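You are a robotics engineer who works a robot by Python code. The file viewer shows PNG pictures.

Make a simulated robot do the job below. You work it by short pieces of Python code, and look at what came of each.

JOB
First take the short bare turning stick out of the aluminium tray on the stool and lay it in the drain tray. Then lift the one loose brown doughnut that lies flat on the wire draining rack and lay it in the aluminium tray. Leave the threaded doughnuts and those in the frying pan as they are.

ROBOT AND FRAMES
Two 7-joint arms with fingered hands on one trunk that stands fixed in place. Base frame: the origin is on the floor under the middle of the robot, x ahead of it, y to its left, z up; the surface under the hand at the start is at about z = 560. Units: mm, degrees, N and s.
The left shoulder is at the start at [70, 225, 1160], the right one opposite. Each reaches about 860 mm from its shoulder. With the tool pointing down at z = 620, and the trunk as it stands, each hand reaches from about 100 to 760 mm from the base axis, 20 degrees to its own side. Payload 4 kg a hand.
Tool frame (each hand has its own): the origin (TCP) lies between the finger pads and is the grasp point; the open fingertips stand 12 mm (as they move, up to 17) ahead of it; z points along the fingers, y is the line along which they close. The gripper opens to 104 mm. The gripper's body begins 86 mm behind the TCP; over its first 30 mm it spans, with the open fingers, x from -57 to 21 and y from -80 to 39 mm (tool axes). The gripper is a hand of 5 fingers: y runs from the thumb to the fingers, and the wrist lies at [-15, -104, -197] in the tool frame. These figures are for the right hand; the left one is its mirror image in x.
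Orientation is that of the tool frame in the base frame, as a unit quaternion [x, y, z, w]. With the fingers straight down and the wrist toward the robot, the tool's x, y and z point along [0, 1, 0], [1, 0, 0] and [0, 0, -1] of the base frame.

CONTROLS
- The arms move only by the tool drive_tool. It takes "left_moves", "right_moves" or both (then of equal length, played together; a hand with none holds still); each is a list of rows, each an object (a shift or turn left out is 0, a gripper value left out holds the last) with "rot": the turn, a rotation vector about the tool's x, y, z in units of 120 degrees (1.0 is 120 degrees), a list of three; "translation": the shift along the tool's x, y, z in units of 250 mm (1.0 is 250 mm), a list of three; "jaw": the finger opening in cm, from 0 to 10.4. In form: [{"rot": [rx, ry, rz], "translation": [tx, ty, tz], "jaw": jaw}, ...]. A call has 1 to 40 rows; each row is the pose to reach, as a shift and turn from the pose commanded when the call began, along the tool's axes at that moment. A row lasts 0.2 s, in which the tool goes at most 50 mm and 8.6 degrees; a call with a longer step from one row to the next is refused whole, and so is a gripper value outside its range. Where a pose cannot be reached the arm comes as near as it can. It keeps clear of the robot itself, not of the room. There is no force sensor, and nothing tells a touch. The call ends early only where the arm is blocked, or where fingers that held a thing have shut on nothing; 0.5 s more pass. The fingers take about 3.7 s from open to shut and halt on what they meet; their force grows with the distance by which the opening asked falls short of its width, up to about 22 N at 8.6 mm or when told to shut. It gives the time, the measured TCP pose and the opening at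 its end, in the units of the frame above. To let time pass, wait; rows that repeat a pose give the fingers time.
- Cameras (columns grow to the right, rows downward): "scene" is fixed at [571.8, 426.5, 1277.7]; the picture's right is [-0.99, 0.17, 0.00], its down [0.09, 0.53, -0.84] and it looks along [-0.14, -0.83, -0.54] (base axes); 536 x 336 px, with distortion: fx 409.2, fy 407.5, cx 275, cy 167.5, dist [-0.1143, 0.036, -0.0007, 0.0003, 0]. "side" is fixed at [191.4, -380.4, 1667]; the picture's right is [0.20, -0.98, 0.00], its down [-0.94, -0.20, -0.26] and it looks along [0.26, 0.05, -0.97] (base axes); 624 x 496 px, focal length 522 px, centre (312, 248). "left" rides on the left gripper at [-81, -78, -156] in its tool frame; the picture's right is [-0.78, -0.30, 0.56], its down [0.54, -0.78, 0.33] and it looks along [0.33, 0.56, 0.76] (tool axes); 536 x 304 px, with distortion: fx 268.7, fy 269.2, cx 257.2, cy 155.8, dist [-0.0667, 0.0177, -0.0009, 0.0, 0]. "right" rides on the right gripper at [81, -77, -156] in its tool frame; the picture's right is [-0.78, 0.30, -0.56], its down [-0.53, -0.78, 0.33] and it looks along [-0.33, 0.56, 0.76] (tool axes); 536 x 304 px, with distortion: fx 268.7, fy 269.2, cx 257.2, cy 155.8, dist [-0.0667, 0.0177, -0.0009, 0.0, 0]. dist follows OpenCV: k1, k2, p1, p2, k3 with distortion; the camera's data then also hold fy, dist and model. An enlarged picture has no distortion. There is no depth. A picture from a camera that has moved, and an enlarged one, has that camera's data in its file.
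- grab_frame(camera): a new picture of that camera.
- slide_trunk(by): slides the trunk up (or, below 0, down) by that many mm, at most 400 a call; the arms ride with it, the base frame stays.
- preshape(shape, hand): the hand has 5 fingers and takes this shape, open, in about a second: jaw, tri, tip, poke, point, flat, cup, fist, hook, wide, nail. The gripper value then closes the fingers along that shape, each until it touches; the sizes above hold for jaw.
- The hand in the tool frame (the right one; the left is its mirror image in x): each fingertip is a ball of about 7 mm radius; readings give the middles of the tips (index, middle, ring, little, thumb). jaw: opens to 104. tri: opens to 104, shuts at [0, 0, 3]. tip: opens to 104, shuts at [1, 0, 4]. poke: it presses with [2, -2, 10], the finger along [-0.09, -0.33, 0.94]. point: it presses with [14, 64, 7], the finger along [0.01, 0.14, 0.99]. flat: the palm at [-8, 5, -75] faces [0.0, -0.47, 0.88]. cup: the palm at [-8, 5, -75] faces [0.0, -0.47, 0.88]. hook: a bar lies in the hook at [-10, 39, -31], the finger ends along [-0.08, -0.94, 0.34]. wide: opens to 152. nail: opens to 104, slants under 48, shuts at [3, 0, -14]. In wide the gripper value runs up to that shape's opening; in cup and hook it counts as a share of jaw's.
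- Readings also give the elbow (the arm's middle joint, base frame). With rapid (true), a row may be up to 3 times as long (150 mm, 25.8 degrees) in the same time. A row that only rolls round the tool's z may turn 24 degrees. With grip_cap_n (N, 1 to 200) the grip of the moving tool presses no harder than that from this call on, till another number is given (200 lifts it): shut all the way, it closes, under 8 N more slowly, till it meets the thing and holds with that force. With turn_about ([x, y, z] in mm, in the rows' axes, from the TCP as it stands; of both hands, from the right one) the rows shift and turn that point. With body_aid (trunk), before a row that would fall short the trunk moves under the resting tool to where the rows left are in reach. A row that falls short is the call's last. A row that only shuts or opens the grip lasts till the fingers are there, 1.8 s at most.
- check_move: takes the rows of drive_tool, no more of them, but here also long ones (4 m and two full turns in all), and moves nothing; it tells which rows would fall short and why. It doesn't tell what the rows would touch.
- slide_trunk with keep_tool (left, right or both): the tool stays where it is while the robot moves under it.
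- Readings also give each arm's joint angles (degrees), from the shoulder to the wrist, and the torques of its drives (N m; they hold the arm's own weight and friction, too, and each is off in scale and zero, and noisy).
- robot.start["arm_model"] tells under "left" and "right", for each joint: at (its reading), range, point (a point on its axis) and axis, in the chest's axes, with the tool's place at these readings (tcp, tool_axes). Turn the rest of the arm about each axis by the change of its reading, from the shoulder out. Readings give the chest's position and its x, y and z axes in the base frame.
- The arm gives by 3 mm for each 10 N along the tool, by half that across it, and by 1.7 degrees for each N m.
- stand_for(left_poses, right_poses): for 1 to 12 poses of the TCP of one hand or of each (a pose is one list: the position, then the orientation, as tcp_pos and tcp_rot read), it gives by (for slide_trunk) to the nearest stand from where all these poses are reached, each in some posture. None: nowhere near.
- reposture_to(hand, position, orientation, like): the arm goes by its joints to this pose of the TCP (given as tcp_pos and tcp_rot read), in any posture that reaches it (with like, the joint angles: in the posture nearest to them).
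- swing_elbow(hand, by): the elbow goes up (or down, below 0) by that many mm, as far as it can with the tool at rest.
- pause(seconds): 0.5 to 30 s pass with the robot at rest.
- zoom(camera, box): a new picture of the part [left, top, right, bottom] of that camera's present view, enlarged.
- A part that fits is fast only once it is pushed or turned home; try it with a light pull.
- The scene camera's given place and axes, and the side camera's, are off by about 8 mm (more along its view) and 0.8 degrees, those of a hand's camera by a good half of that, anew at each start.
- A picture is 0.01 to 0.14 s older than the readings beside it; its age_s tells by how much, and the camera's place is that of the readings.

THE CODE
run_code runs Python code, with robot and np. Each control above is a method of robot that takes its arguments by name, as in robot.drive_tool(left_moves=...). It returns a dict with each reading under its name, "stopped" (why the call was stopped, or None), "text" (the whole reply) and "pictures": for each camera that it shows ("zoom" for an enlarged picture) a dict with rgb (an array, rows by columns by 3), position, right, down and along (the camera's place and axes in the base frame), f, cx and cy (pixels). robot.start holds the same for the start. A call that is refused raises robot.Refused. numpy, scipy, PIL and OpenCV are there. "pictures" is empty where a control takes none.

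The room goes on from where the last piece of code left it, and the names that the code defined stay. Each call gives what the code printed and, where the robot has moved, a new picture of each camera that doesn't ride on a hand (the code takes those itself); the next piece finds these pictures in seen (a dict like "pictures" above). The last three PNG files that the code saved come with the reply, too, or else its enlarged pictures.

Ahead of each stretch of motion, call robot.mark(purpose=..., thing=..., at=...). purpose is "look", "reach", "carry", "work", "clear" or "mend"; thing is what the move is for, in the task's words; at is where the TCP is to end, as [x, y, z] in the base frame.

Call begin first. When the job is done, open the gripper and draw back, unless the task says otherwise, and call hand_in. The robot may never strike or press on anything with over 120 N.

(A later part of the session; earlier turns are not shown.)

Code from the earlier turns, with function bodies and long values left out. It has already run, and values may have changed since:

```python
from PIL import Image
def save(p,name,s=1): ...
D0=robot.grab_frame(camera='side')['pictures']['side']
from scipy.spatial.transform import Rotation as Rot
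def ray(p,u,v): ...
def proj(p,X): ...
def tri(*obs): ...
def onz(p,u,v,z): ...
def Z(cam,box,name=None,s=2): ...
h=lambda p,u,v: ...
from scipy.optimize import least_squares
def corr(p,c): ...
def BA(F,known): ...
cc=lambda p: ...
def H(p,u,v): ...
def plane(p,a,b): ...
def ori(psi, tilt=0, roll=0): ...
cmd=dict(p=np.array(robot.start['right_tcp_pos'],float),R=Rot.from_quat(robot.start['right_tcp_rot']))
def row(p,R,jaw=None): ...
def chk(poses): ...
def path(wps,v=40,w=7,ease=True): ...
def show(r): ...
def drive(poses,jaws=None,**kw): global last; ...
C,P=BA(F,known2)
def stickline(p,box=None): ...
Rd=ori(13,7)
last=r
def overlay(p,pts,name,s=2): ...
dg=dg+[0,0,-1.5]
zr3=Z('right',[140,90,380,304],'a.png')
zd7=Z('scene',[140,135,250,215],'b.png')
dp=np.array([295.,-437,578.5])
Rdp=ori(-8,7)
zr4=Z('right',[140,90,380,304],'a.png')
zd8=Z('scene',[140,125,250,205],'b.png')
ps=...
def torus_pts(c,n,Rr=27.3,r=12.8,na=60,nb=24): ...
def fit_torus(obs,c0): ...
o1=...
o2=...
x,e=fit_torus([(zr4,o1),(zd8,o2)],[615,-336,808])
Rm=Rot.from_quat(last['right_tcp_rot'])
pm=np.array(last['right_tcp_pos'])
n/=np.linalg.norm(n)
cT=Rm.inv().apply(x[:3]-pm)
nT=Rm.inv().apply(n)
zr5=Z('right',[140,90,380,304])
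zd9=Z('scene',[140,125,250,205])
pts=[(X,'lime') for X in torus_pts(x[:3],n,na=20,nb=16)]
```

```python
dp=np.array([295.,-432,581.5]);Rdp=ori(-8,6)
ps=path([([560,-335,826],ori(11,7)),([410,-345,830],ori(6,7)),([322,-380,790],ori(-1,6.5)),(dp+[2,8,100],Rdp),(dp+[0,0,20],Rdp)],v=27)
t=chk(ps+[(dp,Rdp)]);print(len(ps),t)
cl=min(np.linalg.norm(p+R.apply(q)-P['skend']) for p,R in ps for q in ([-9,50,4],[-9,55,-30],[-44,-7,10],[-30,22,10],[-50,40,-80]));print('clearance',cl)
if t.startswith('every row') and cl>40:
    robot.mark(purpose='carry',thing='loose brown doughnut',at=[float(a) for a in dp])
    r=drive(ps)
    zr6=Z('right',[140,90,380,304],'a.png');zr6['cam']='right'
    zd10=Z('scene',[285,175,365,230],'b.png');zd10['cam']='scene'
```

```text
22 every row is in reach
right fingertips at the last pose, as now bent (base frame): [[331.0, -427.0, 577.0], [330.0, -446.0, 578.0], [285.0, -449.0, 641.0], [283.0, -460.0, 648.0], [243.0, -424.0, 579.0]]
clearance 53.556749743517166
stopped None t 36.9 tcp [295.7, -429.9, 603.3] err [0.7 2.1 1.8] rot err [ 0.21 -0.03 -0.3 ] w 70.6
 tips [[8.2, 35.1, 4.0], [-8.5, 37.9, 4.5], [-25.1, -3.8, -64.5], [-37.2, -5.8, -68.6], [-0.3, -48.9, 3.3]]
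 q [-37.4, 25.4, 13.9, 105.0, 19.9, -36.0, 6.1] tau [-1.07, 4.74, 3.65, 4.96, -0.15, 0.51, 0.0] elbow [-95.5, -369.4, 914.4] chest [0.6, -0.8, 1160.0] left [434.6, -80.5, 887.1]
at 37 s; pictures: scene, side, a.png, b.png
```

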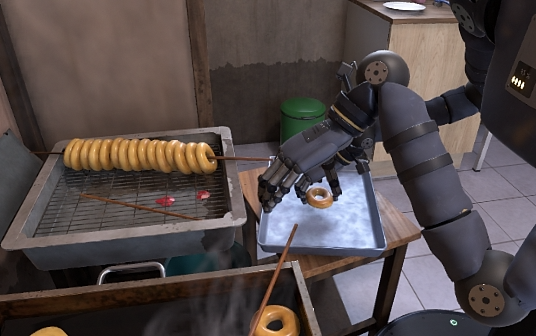

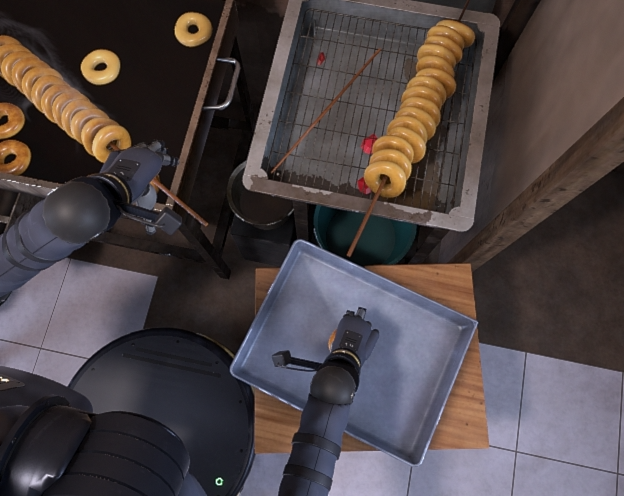

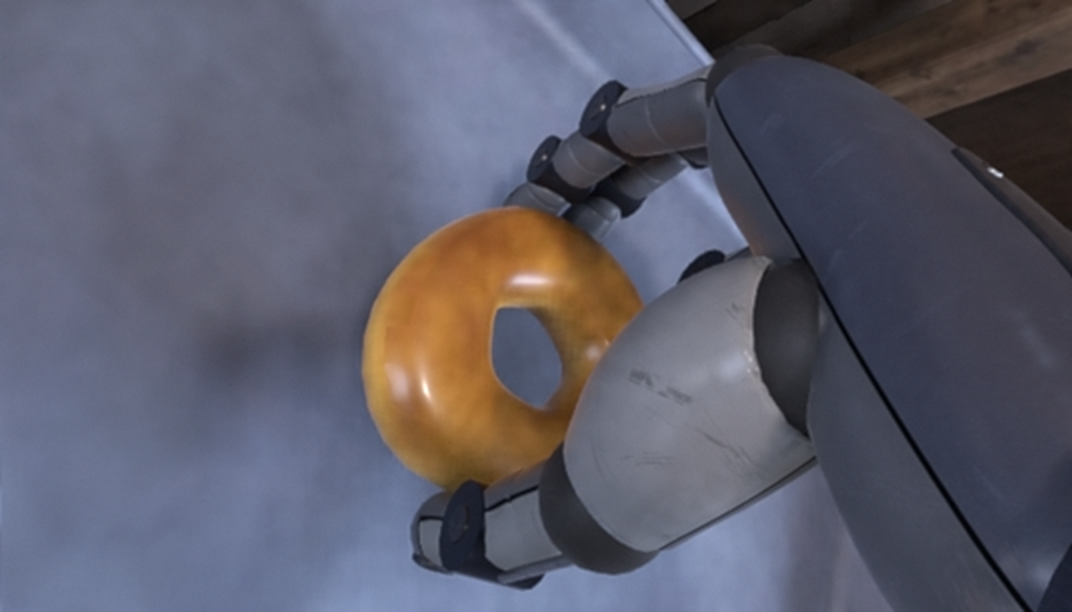

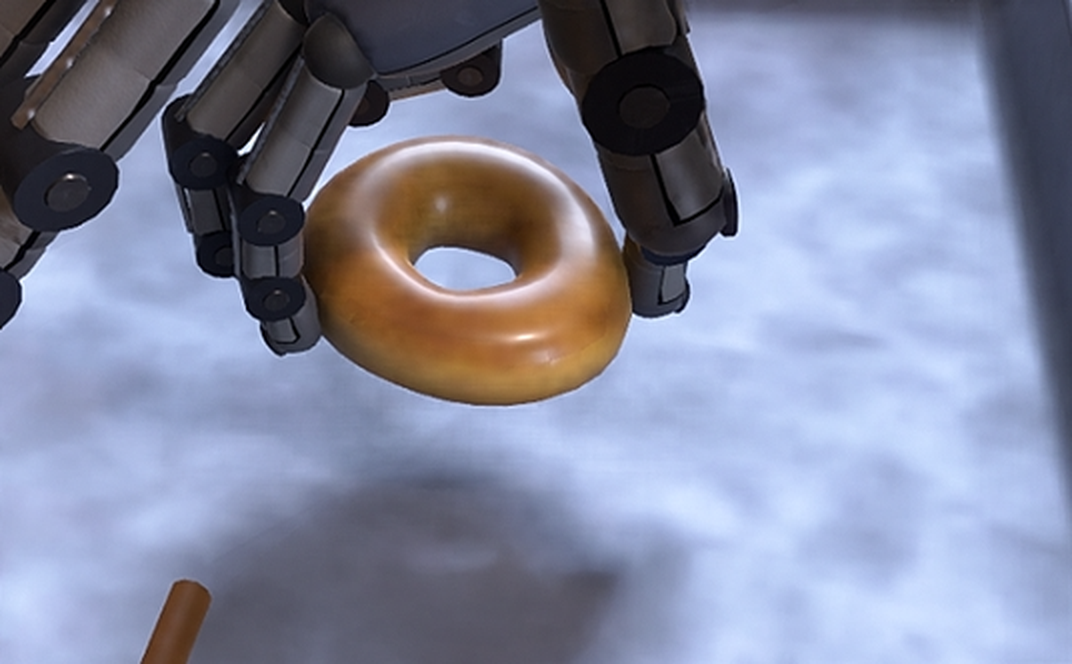

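```python
o1=[(362,362),(380,292),(430,237),(510,207),(570,225),(618,268),(375,425),(415,474),(491,345),(505,307),(545,328),(561,375),(540,408),(505,388)]
o2=[(305,215),(345,165),(440,136),(520,146),(585,190),(628,270),(630,325),(590,380),(490,406),(400,386),(335,347),(415,265),(445,247),(515,270),(470,290)]
x,e=fit_torus([(zr6,o1),(zd10,o2)],[288,-432,600]);print(x.round(3),e)
low=torus_pts(x[:3],np.array([x[3],x[4],1]))[:,2].min();print('lowest',low)
drop=float(np.clip((low+x[2]-12.8)/2-564.3,17,24));print(drop)
dp=cmd['p']+[0,0,-drop]
r=drive(path([(dp,Rdp)],v=9))
zr7=Z('right',[140,90,380,304],'a.png');zr7['cam']='right'
zd11=Z('scene',[285,175,365,230],'b.png');zd11['cam']='scene'
```

```text
[ 2.88528e+02 -4.32250e+02  6.03786e+02 -2.70000e-02  5.40000e-02] 1.231495129303528
lowest 589.35212789356
24.0
stopped None t 38.2 tcp [295.5, -430.3, 577.6] err [0.5 1.7 0.1] rot err [ 0.3   0.05 -0.3 ] w 70.6
 tips [[8.2, 35.1, 4.0], [-8.5, 37.9, 4.5], [-25.1, -3.8, -64.5], [-37.2, -5.8, -68.6], [-0.3, -48.9, 3.3]]
 q [-35.3, 24.7, 12.1, 99.8, 19.4, -32.5, 5.2] tau [-0.17, 4.55, 3.27, 4.42, -0.21, 0.5, -0.02] elbow [-85.8, -366.0, 903.2] chest [0.5, -0.7, 1159.9] left [434.5, -80.6, 887.2]
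at 38 s; pictures: scene, side, a.png, b.png
```

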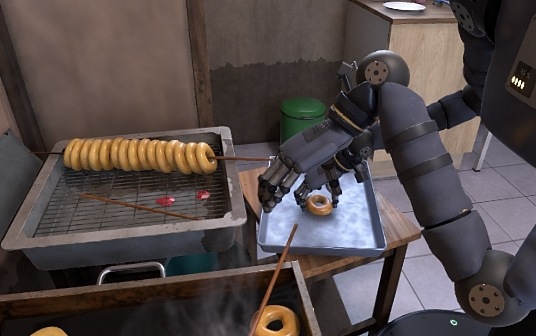

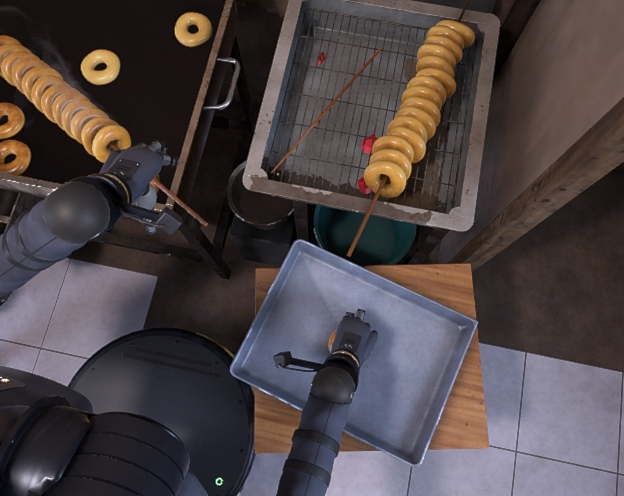

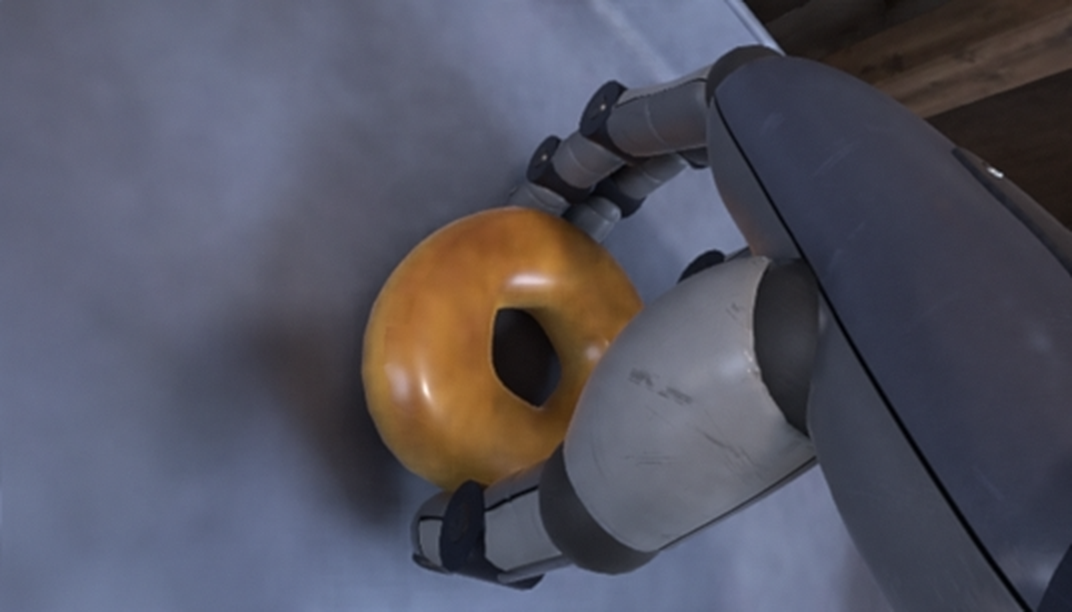

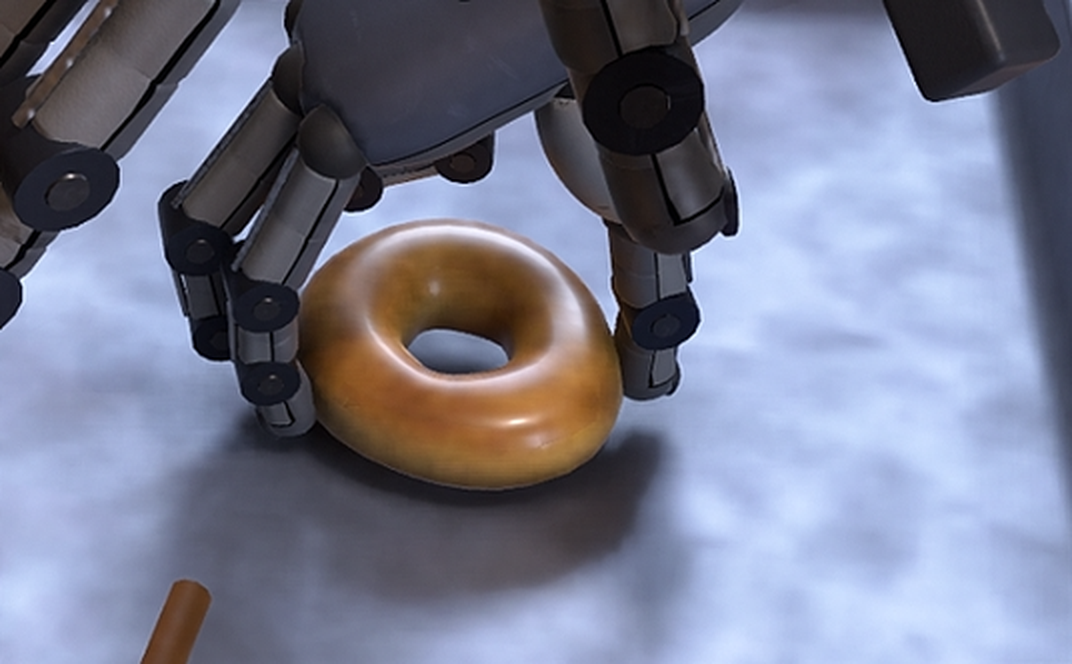

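```python
up=np.array([300.,-490,770])
robot.mark(purpose='clear',thing='loose brown doughnut',at=[float(a) for a in up])
r=drive([(dp,Rdp)],[10.4])
zr8=Z('right',[140,90,380,304],'a.png')
zd12=Z('scene',[285,175,365,230],'b.png')
ps=path([(dp+[0,0,50],Rdp),(up,Rdp)],v=30);print(len(ps),chk(ps))
```

```text
stopped None t 39.6 tcp [295.6, -430.4, 577.9] err [0.6 1.6 0.4] rot err [ 0.21 -0.03 -0.3 ] w 95.5
 tips [[9.0, 58.1, 3.3], [-8.8, 58.3, 4.2], [-24.8, -8.8, -55.1], [-36.4, -8.7, -62.6], [0.3, -58.7, 2.0]]
 q [-35.3, 24.7, 12.1, 99.9, 19.4, -32.5, 5.2] tau [-0.83, 4.87, 3.24, 4.66, -0.08, 0.5, 0.01] elbow [-85.8, -366.0, 903.2] chest [0.5, -0.7, 1159.9] left [434.5, -80.5, 887.2]
9 every row is in reach
right fingertips at the last pose, as now bent (base frame): [[359.0, -489.0, 767.0], [357.0, -507.0, 768.0], [289.0, -507.0, 828.0], [288.0, -517.0, 836.0], [241.0, -481.0, 769.0]]
at 40 s; pictures: scene, side, a.png, b.png
```

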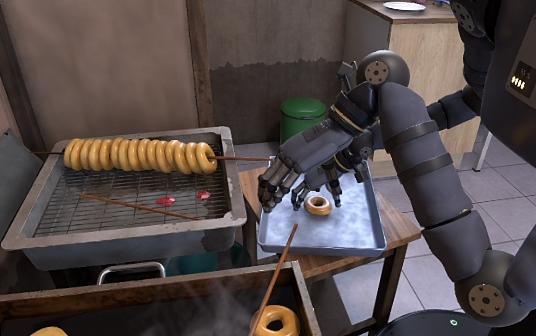

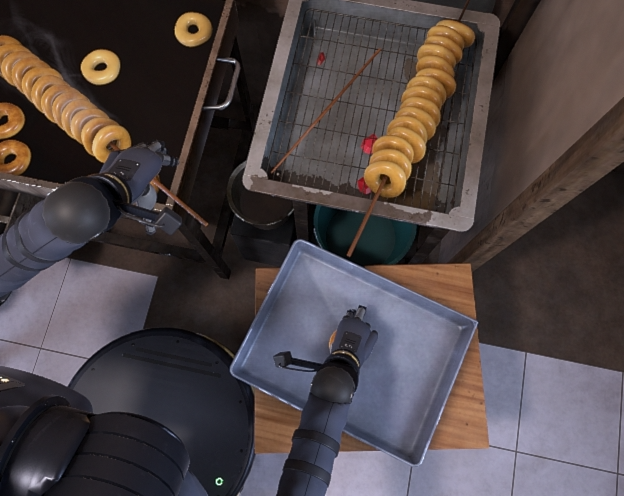

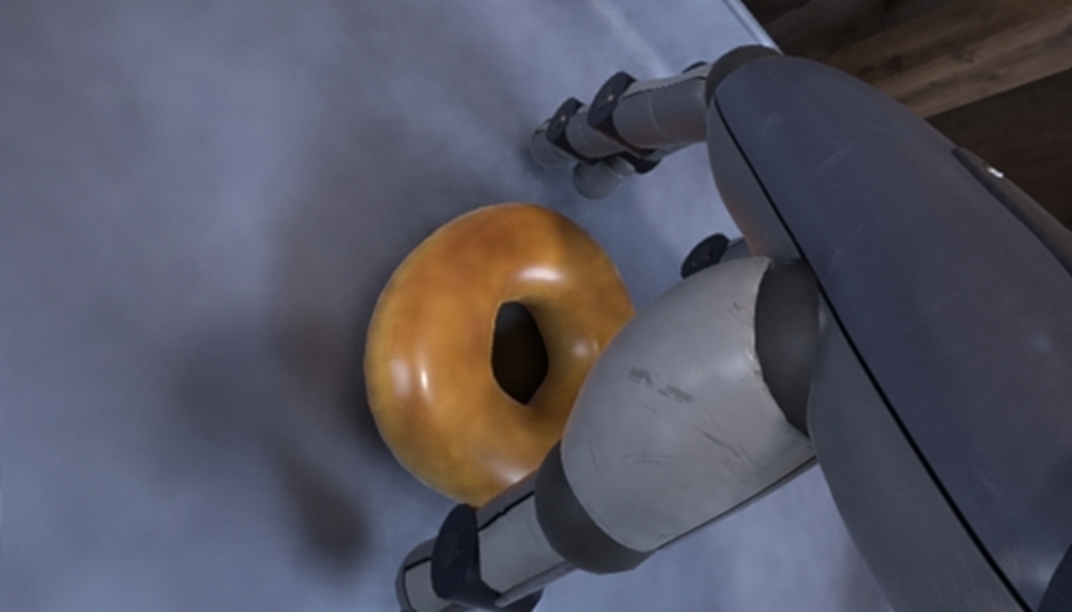

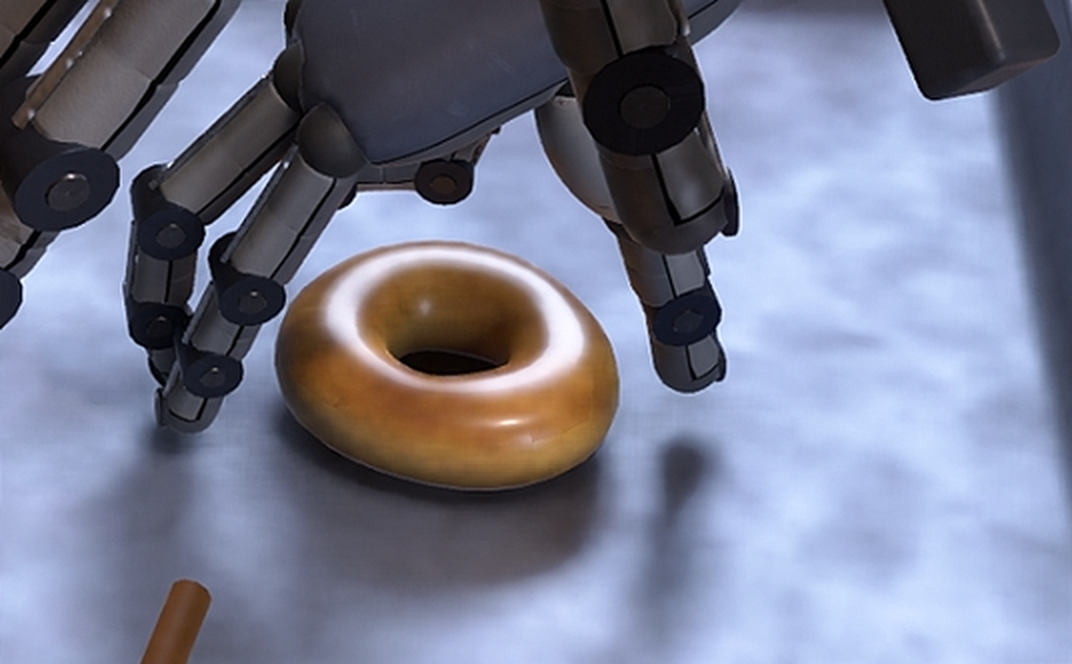

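```python
r=drive(ps)
D1=robot.grab_frame(camera='side')['pictures']['side']
Image.fromarray(np.hstack([np.asarray(D0['rgb']),np.asarray(D1['rgb'])]).astype('uint8')).save('a.png')
zz=Z('scene',[0,100,420,290],'b.png')
zy=Z('side',[230,0,510,265],'c.png')
```

```text
stopped None t 44.5 tcp [300.5, -488.6, 772.6] err [0.5 1.4 2.6] rot err [ 0.3   0.05 -0.3 ] w 95.5
 tips [[9.0, 58.1, 3.3], [-8.8, 58.3, 4.2], [-24.8, -8.8, -55.1], [-36.4, -8.7, -62.6], [0.3, -58.7, 2.0]]
 q [-50.9, 39.9, 37.5, 124.4, 41.7, -52.5, 8.3] tau [-1.0, 5.92, 5.04, 3.41, -0.28, 0.44, 0.06] elbow [-109.3, -447.8, 991.4] chest [0.5, -0.8, 1159.9] left [434.5, -80.6, 887.2]
at 45 s; pictures: scene, side, a.png, b.png, c.png
```

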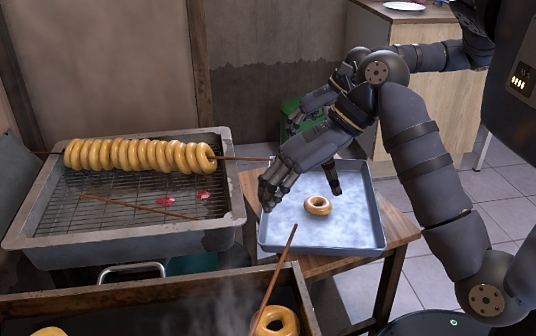

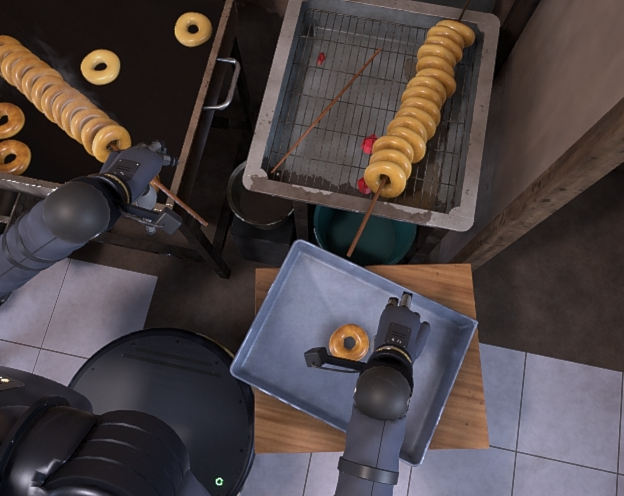

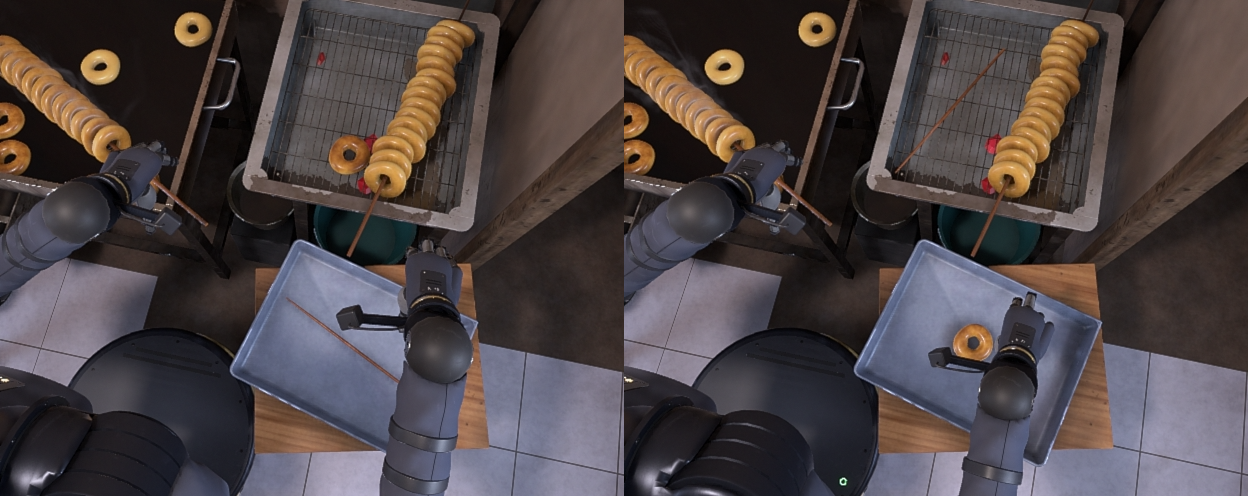

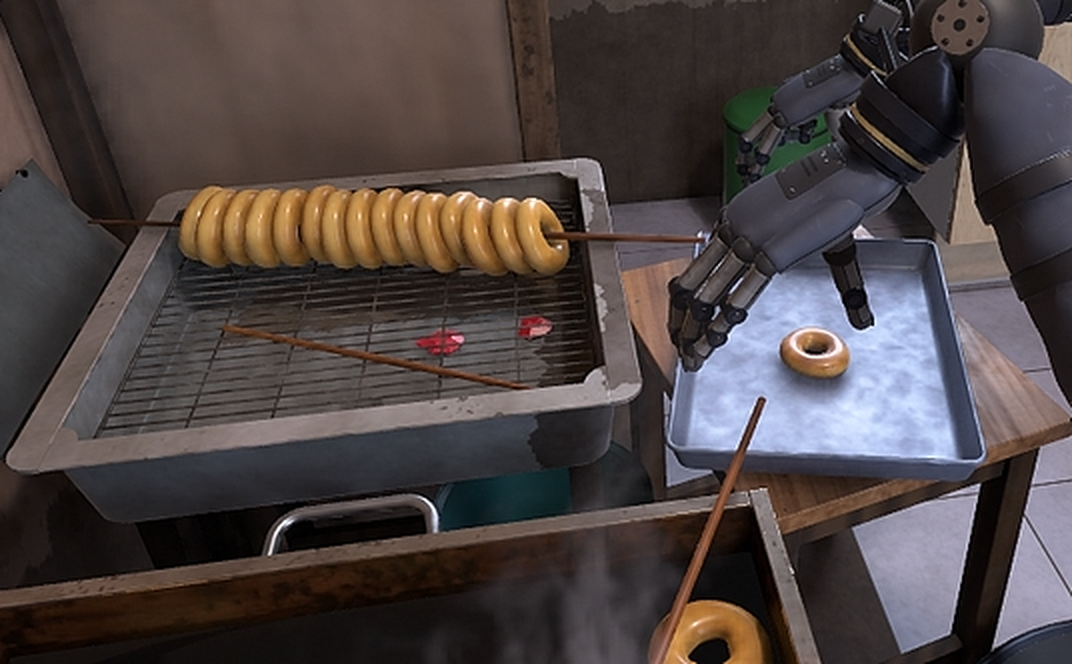

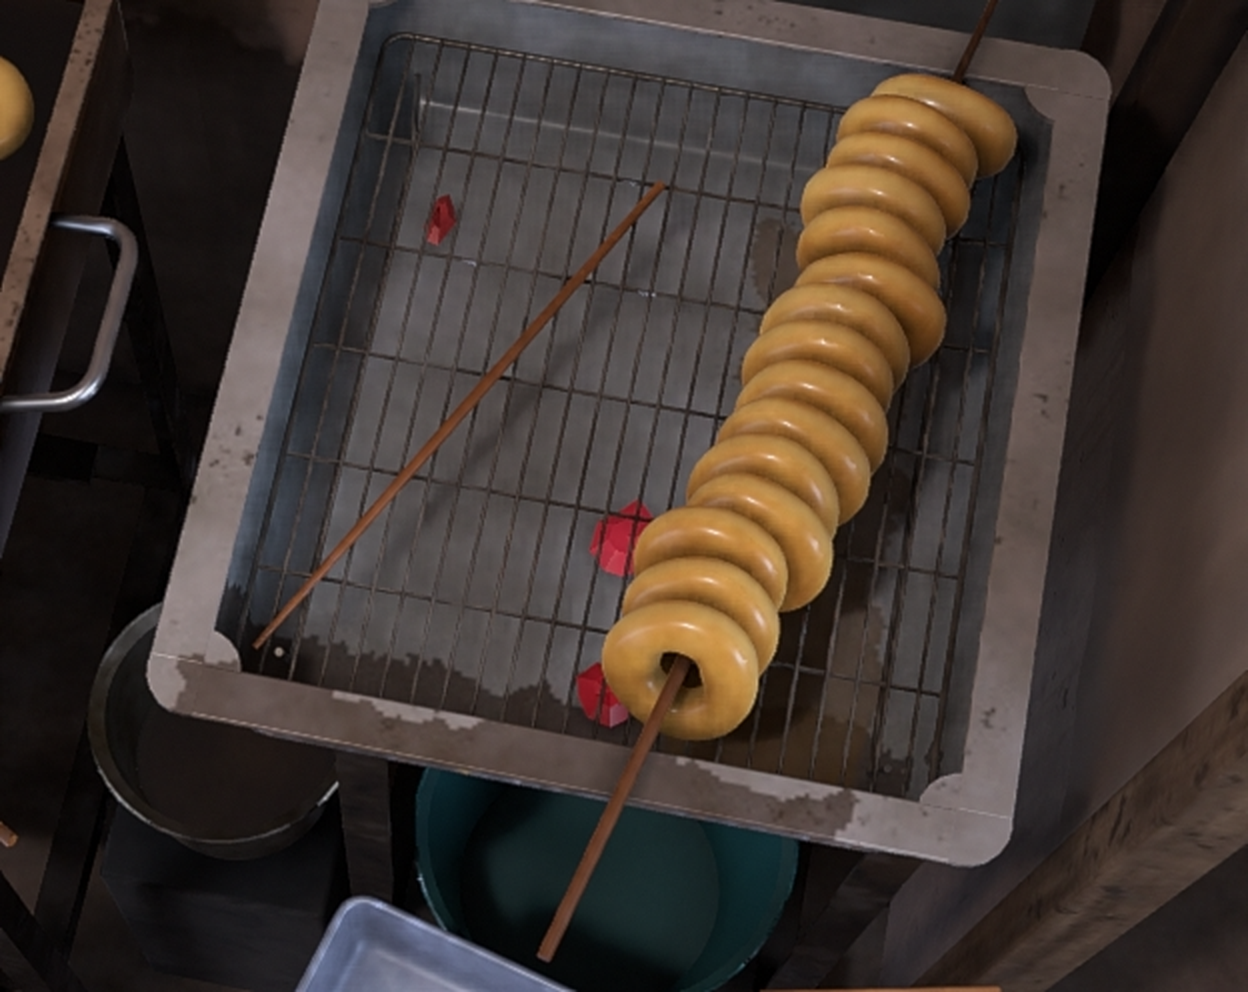

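Request:
hand_in()

```text
Handed in.
```

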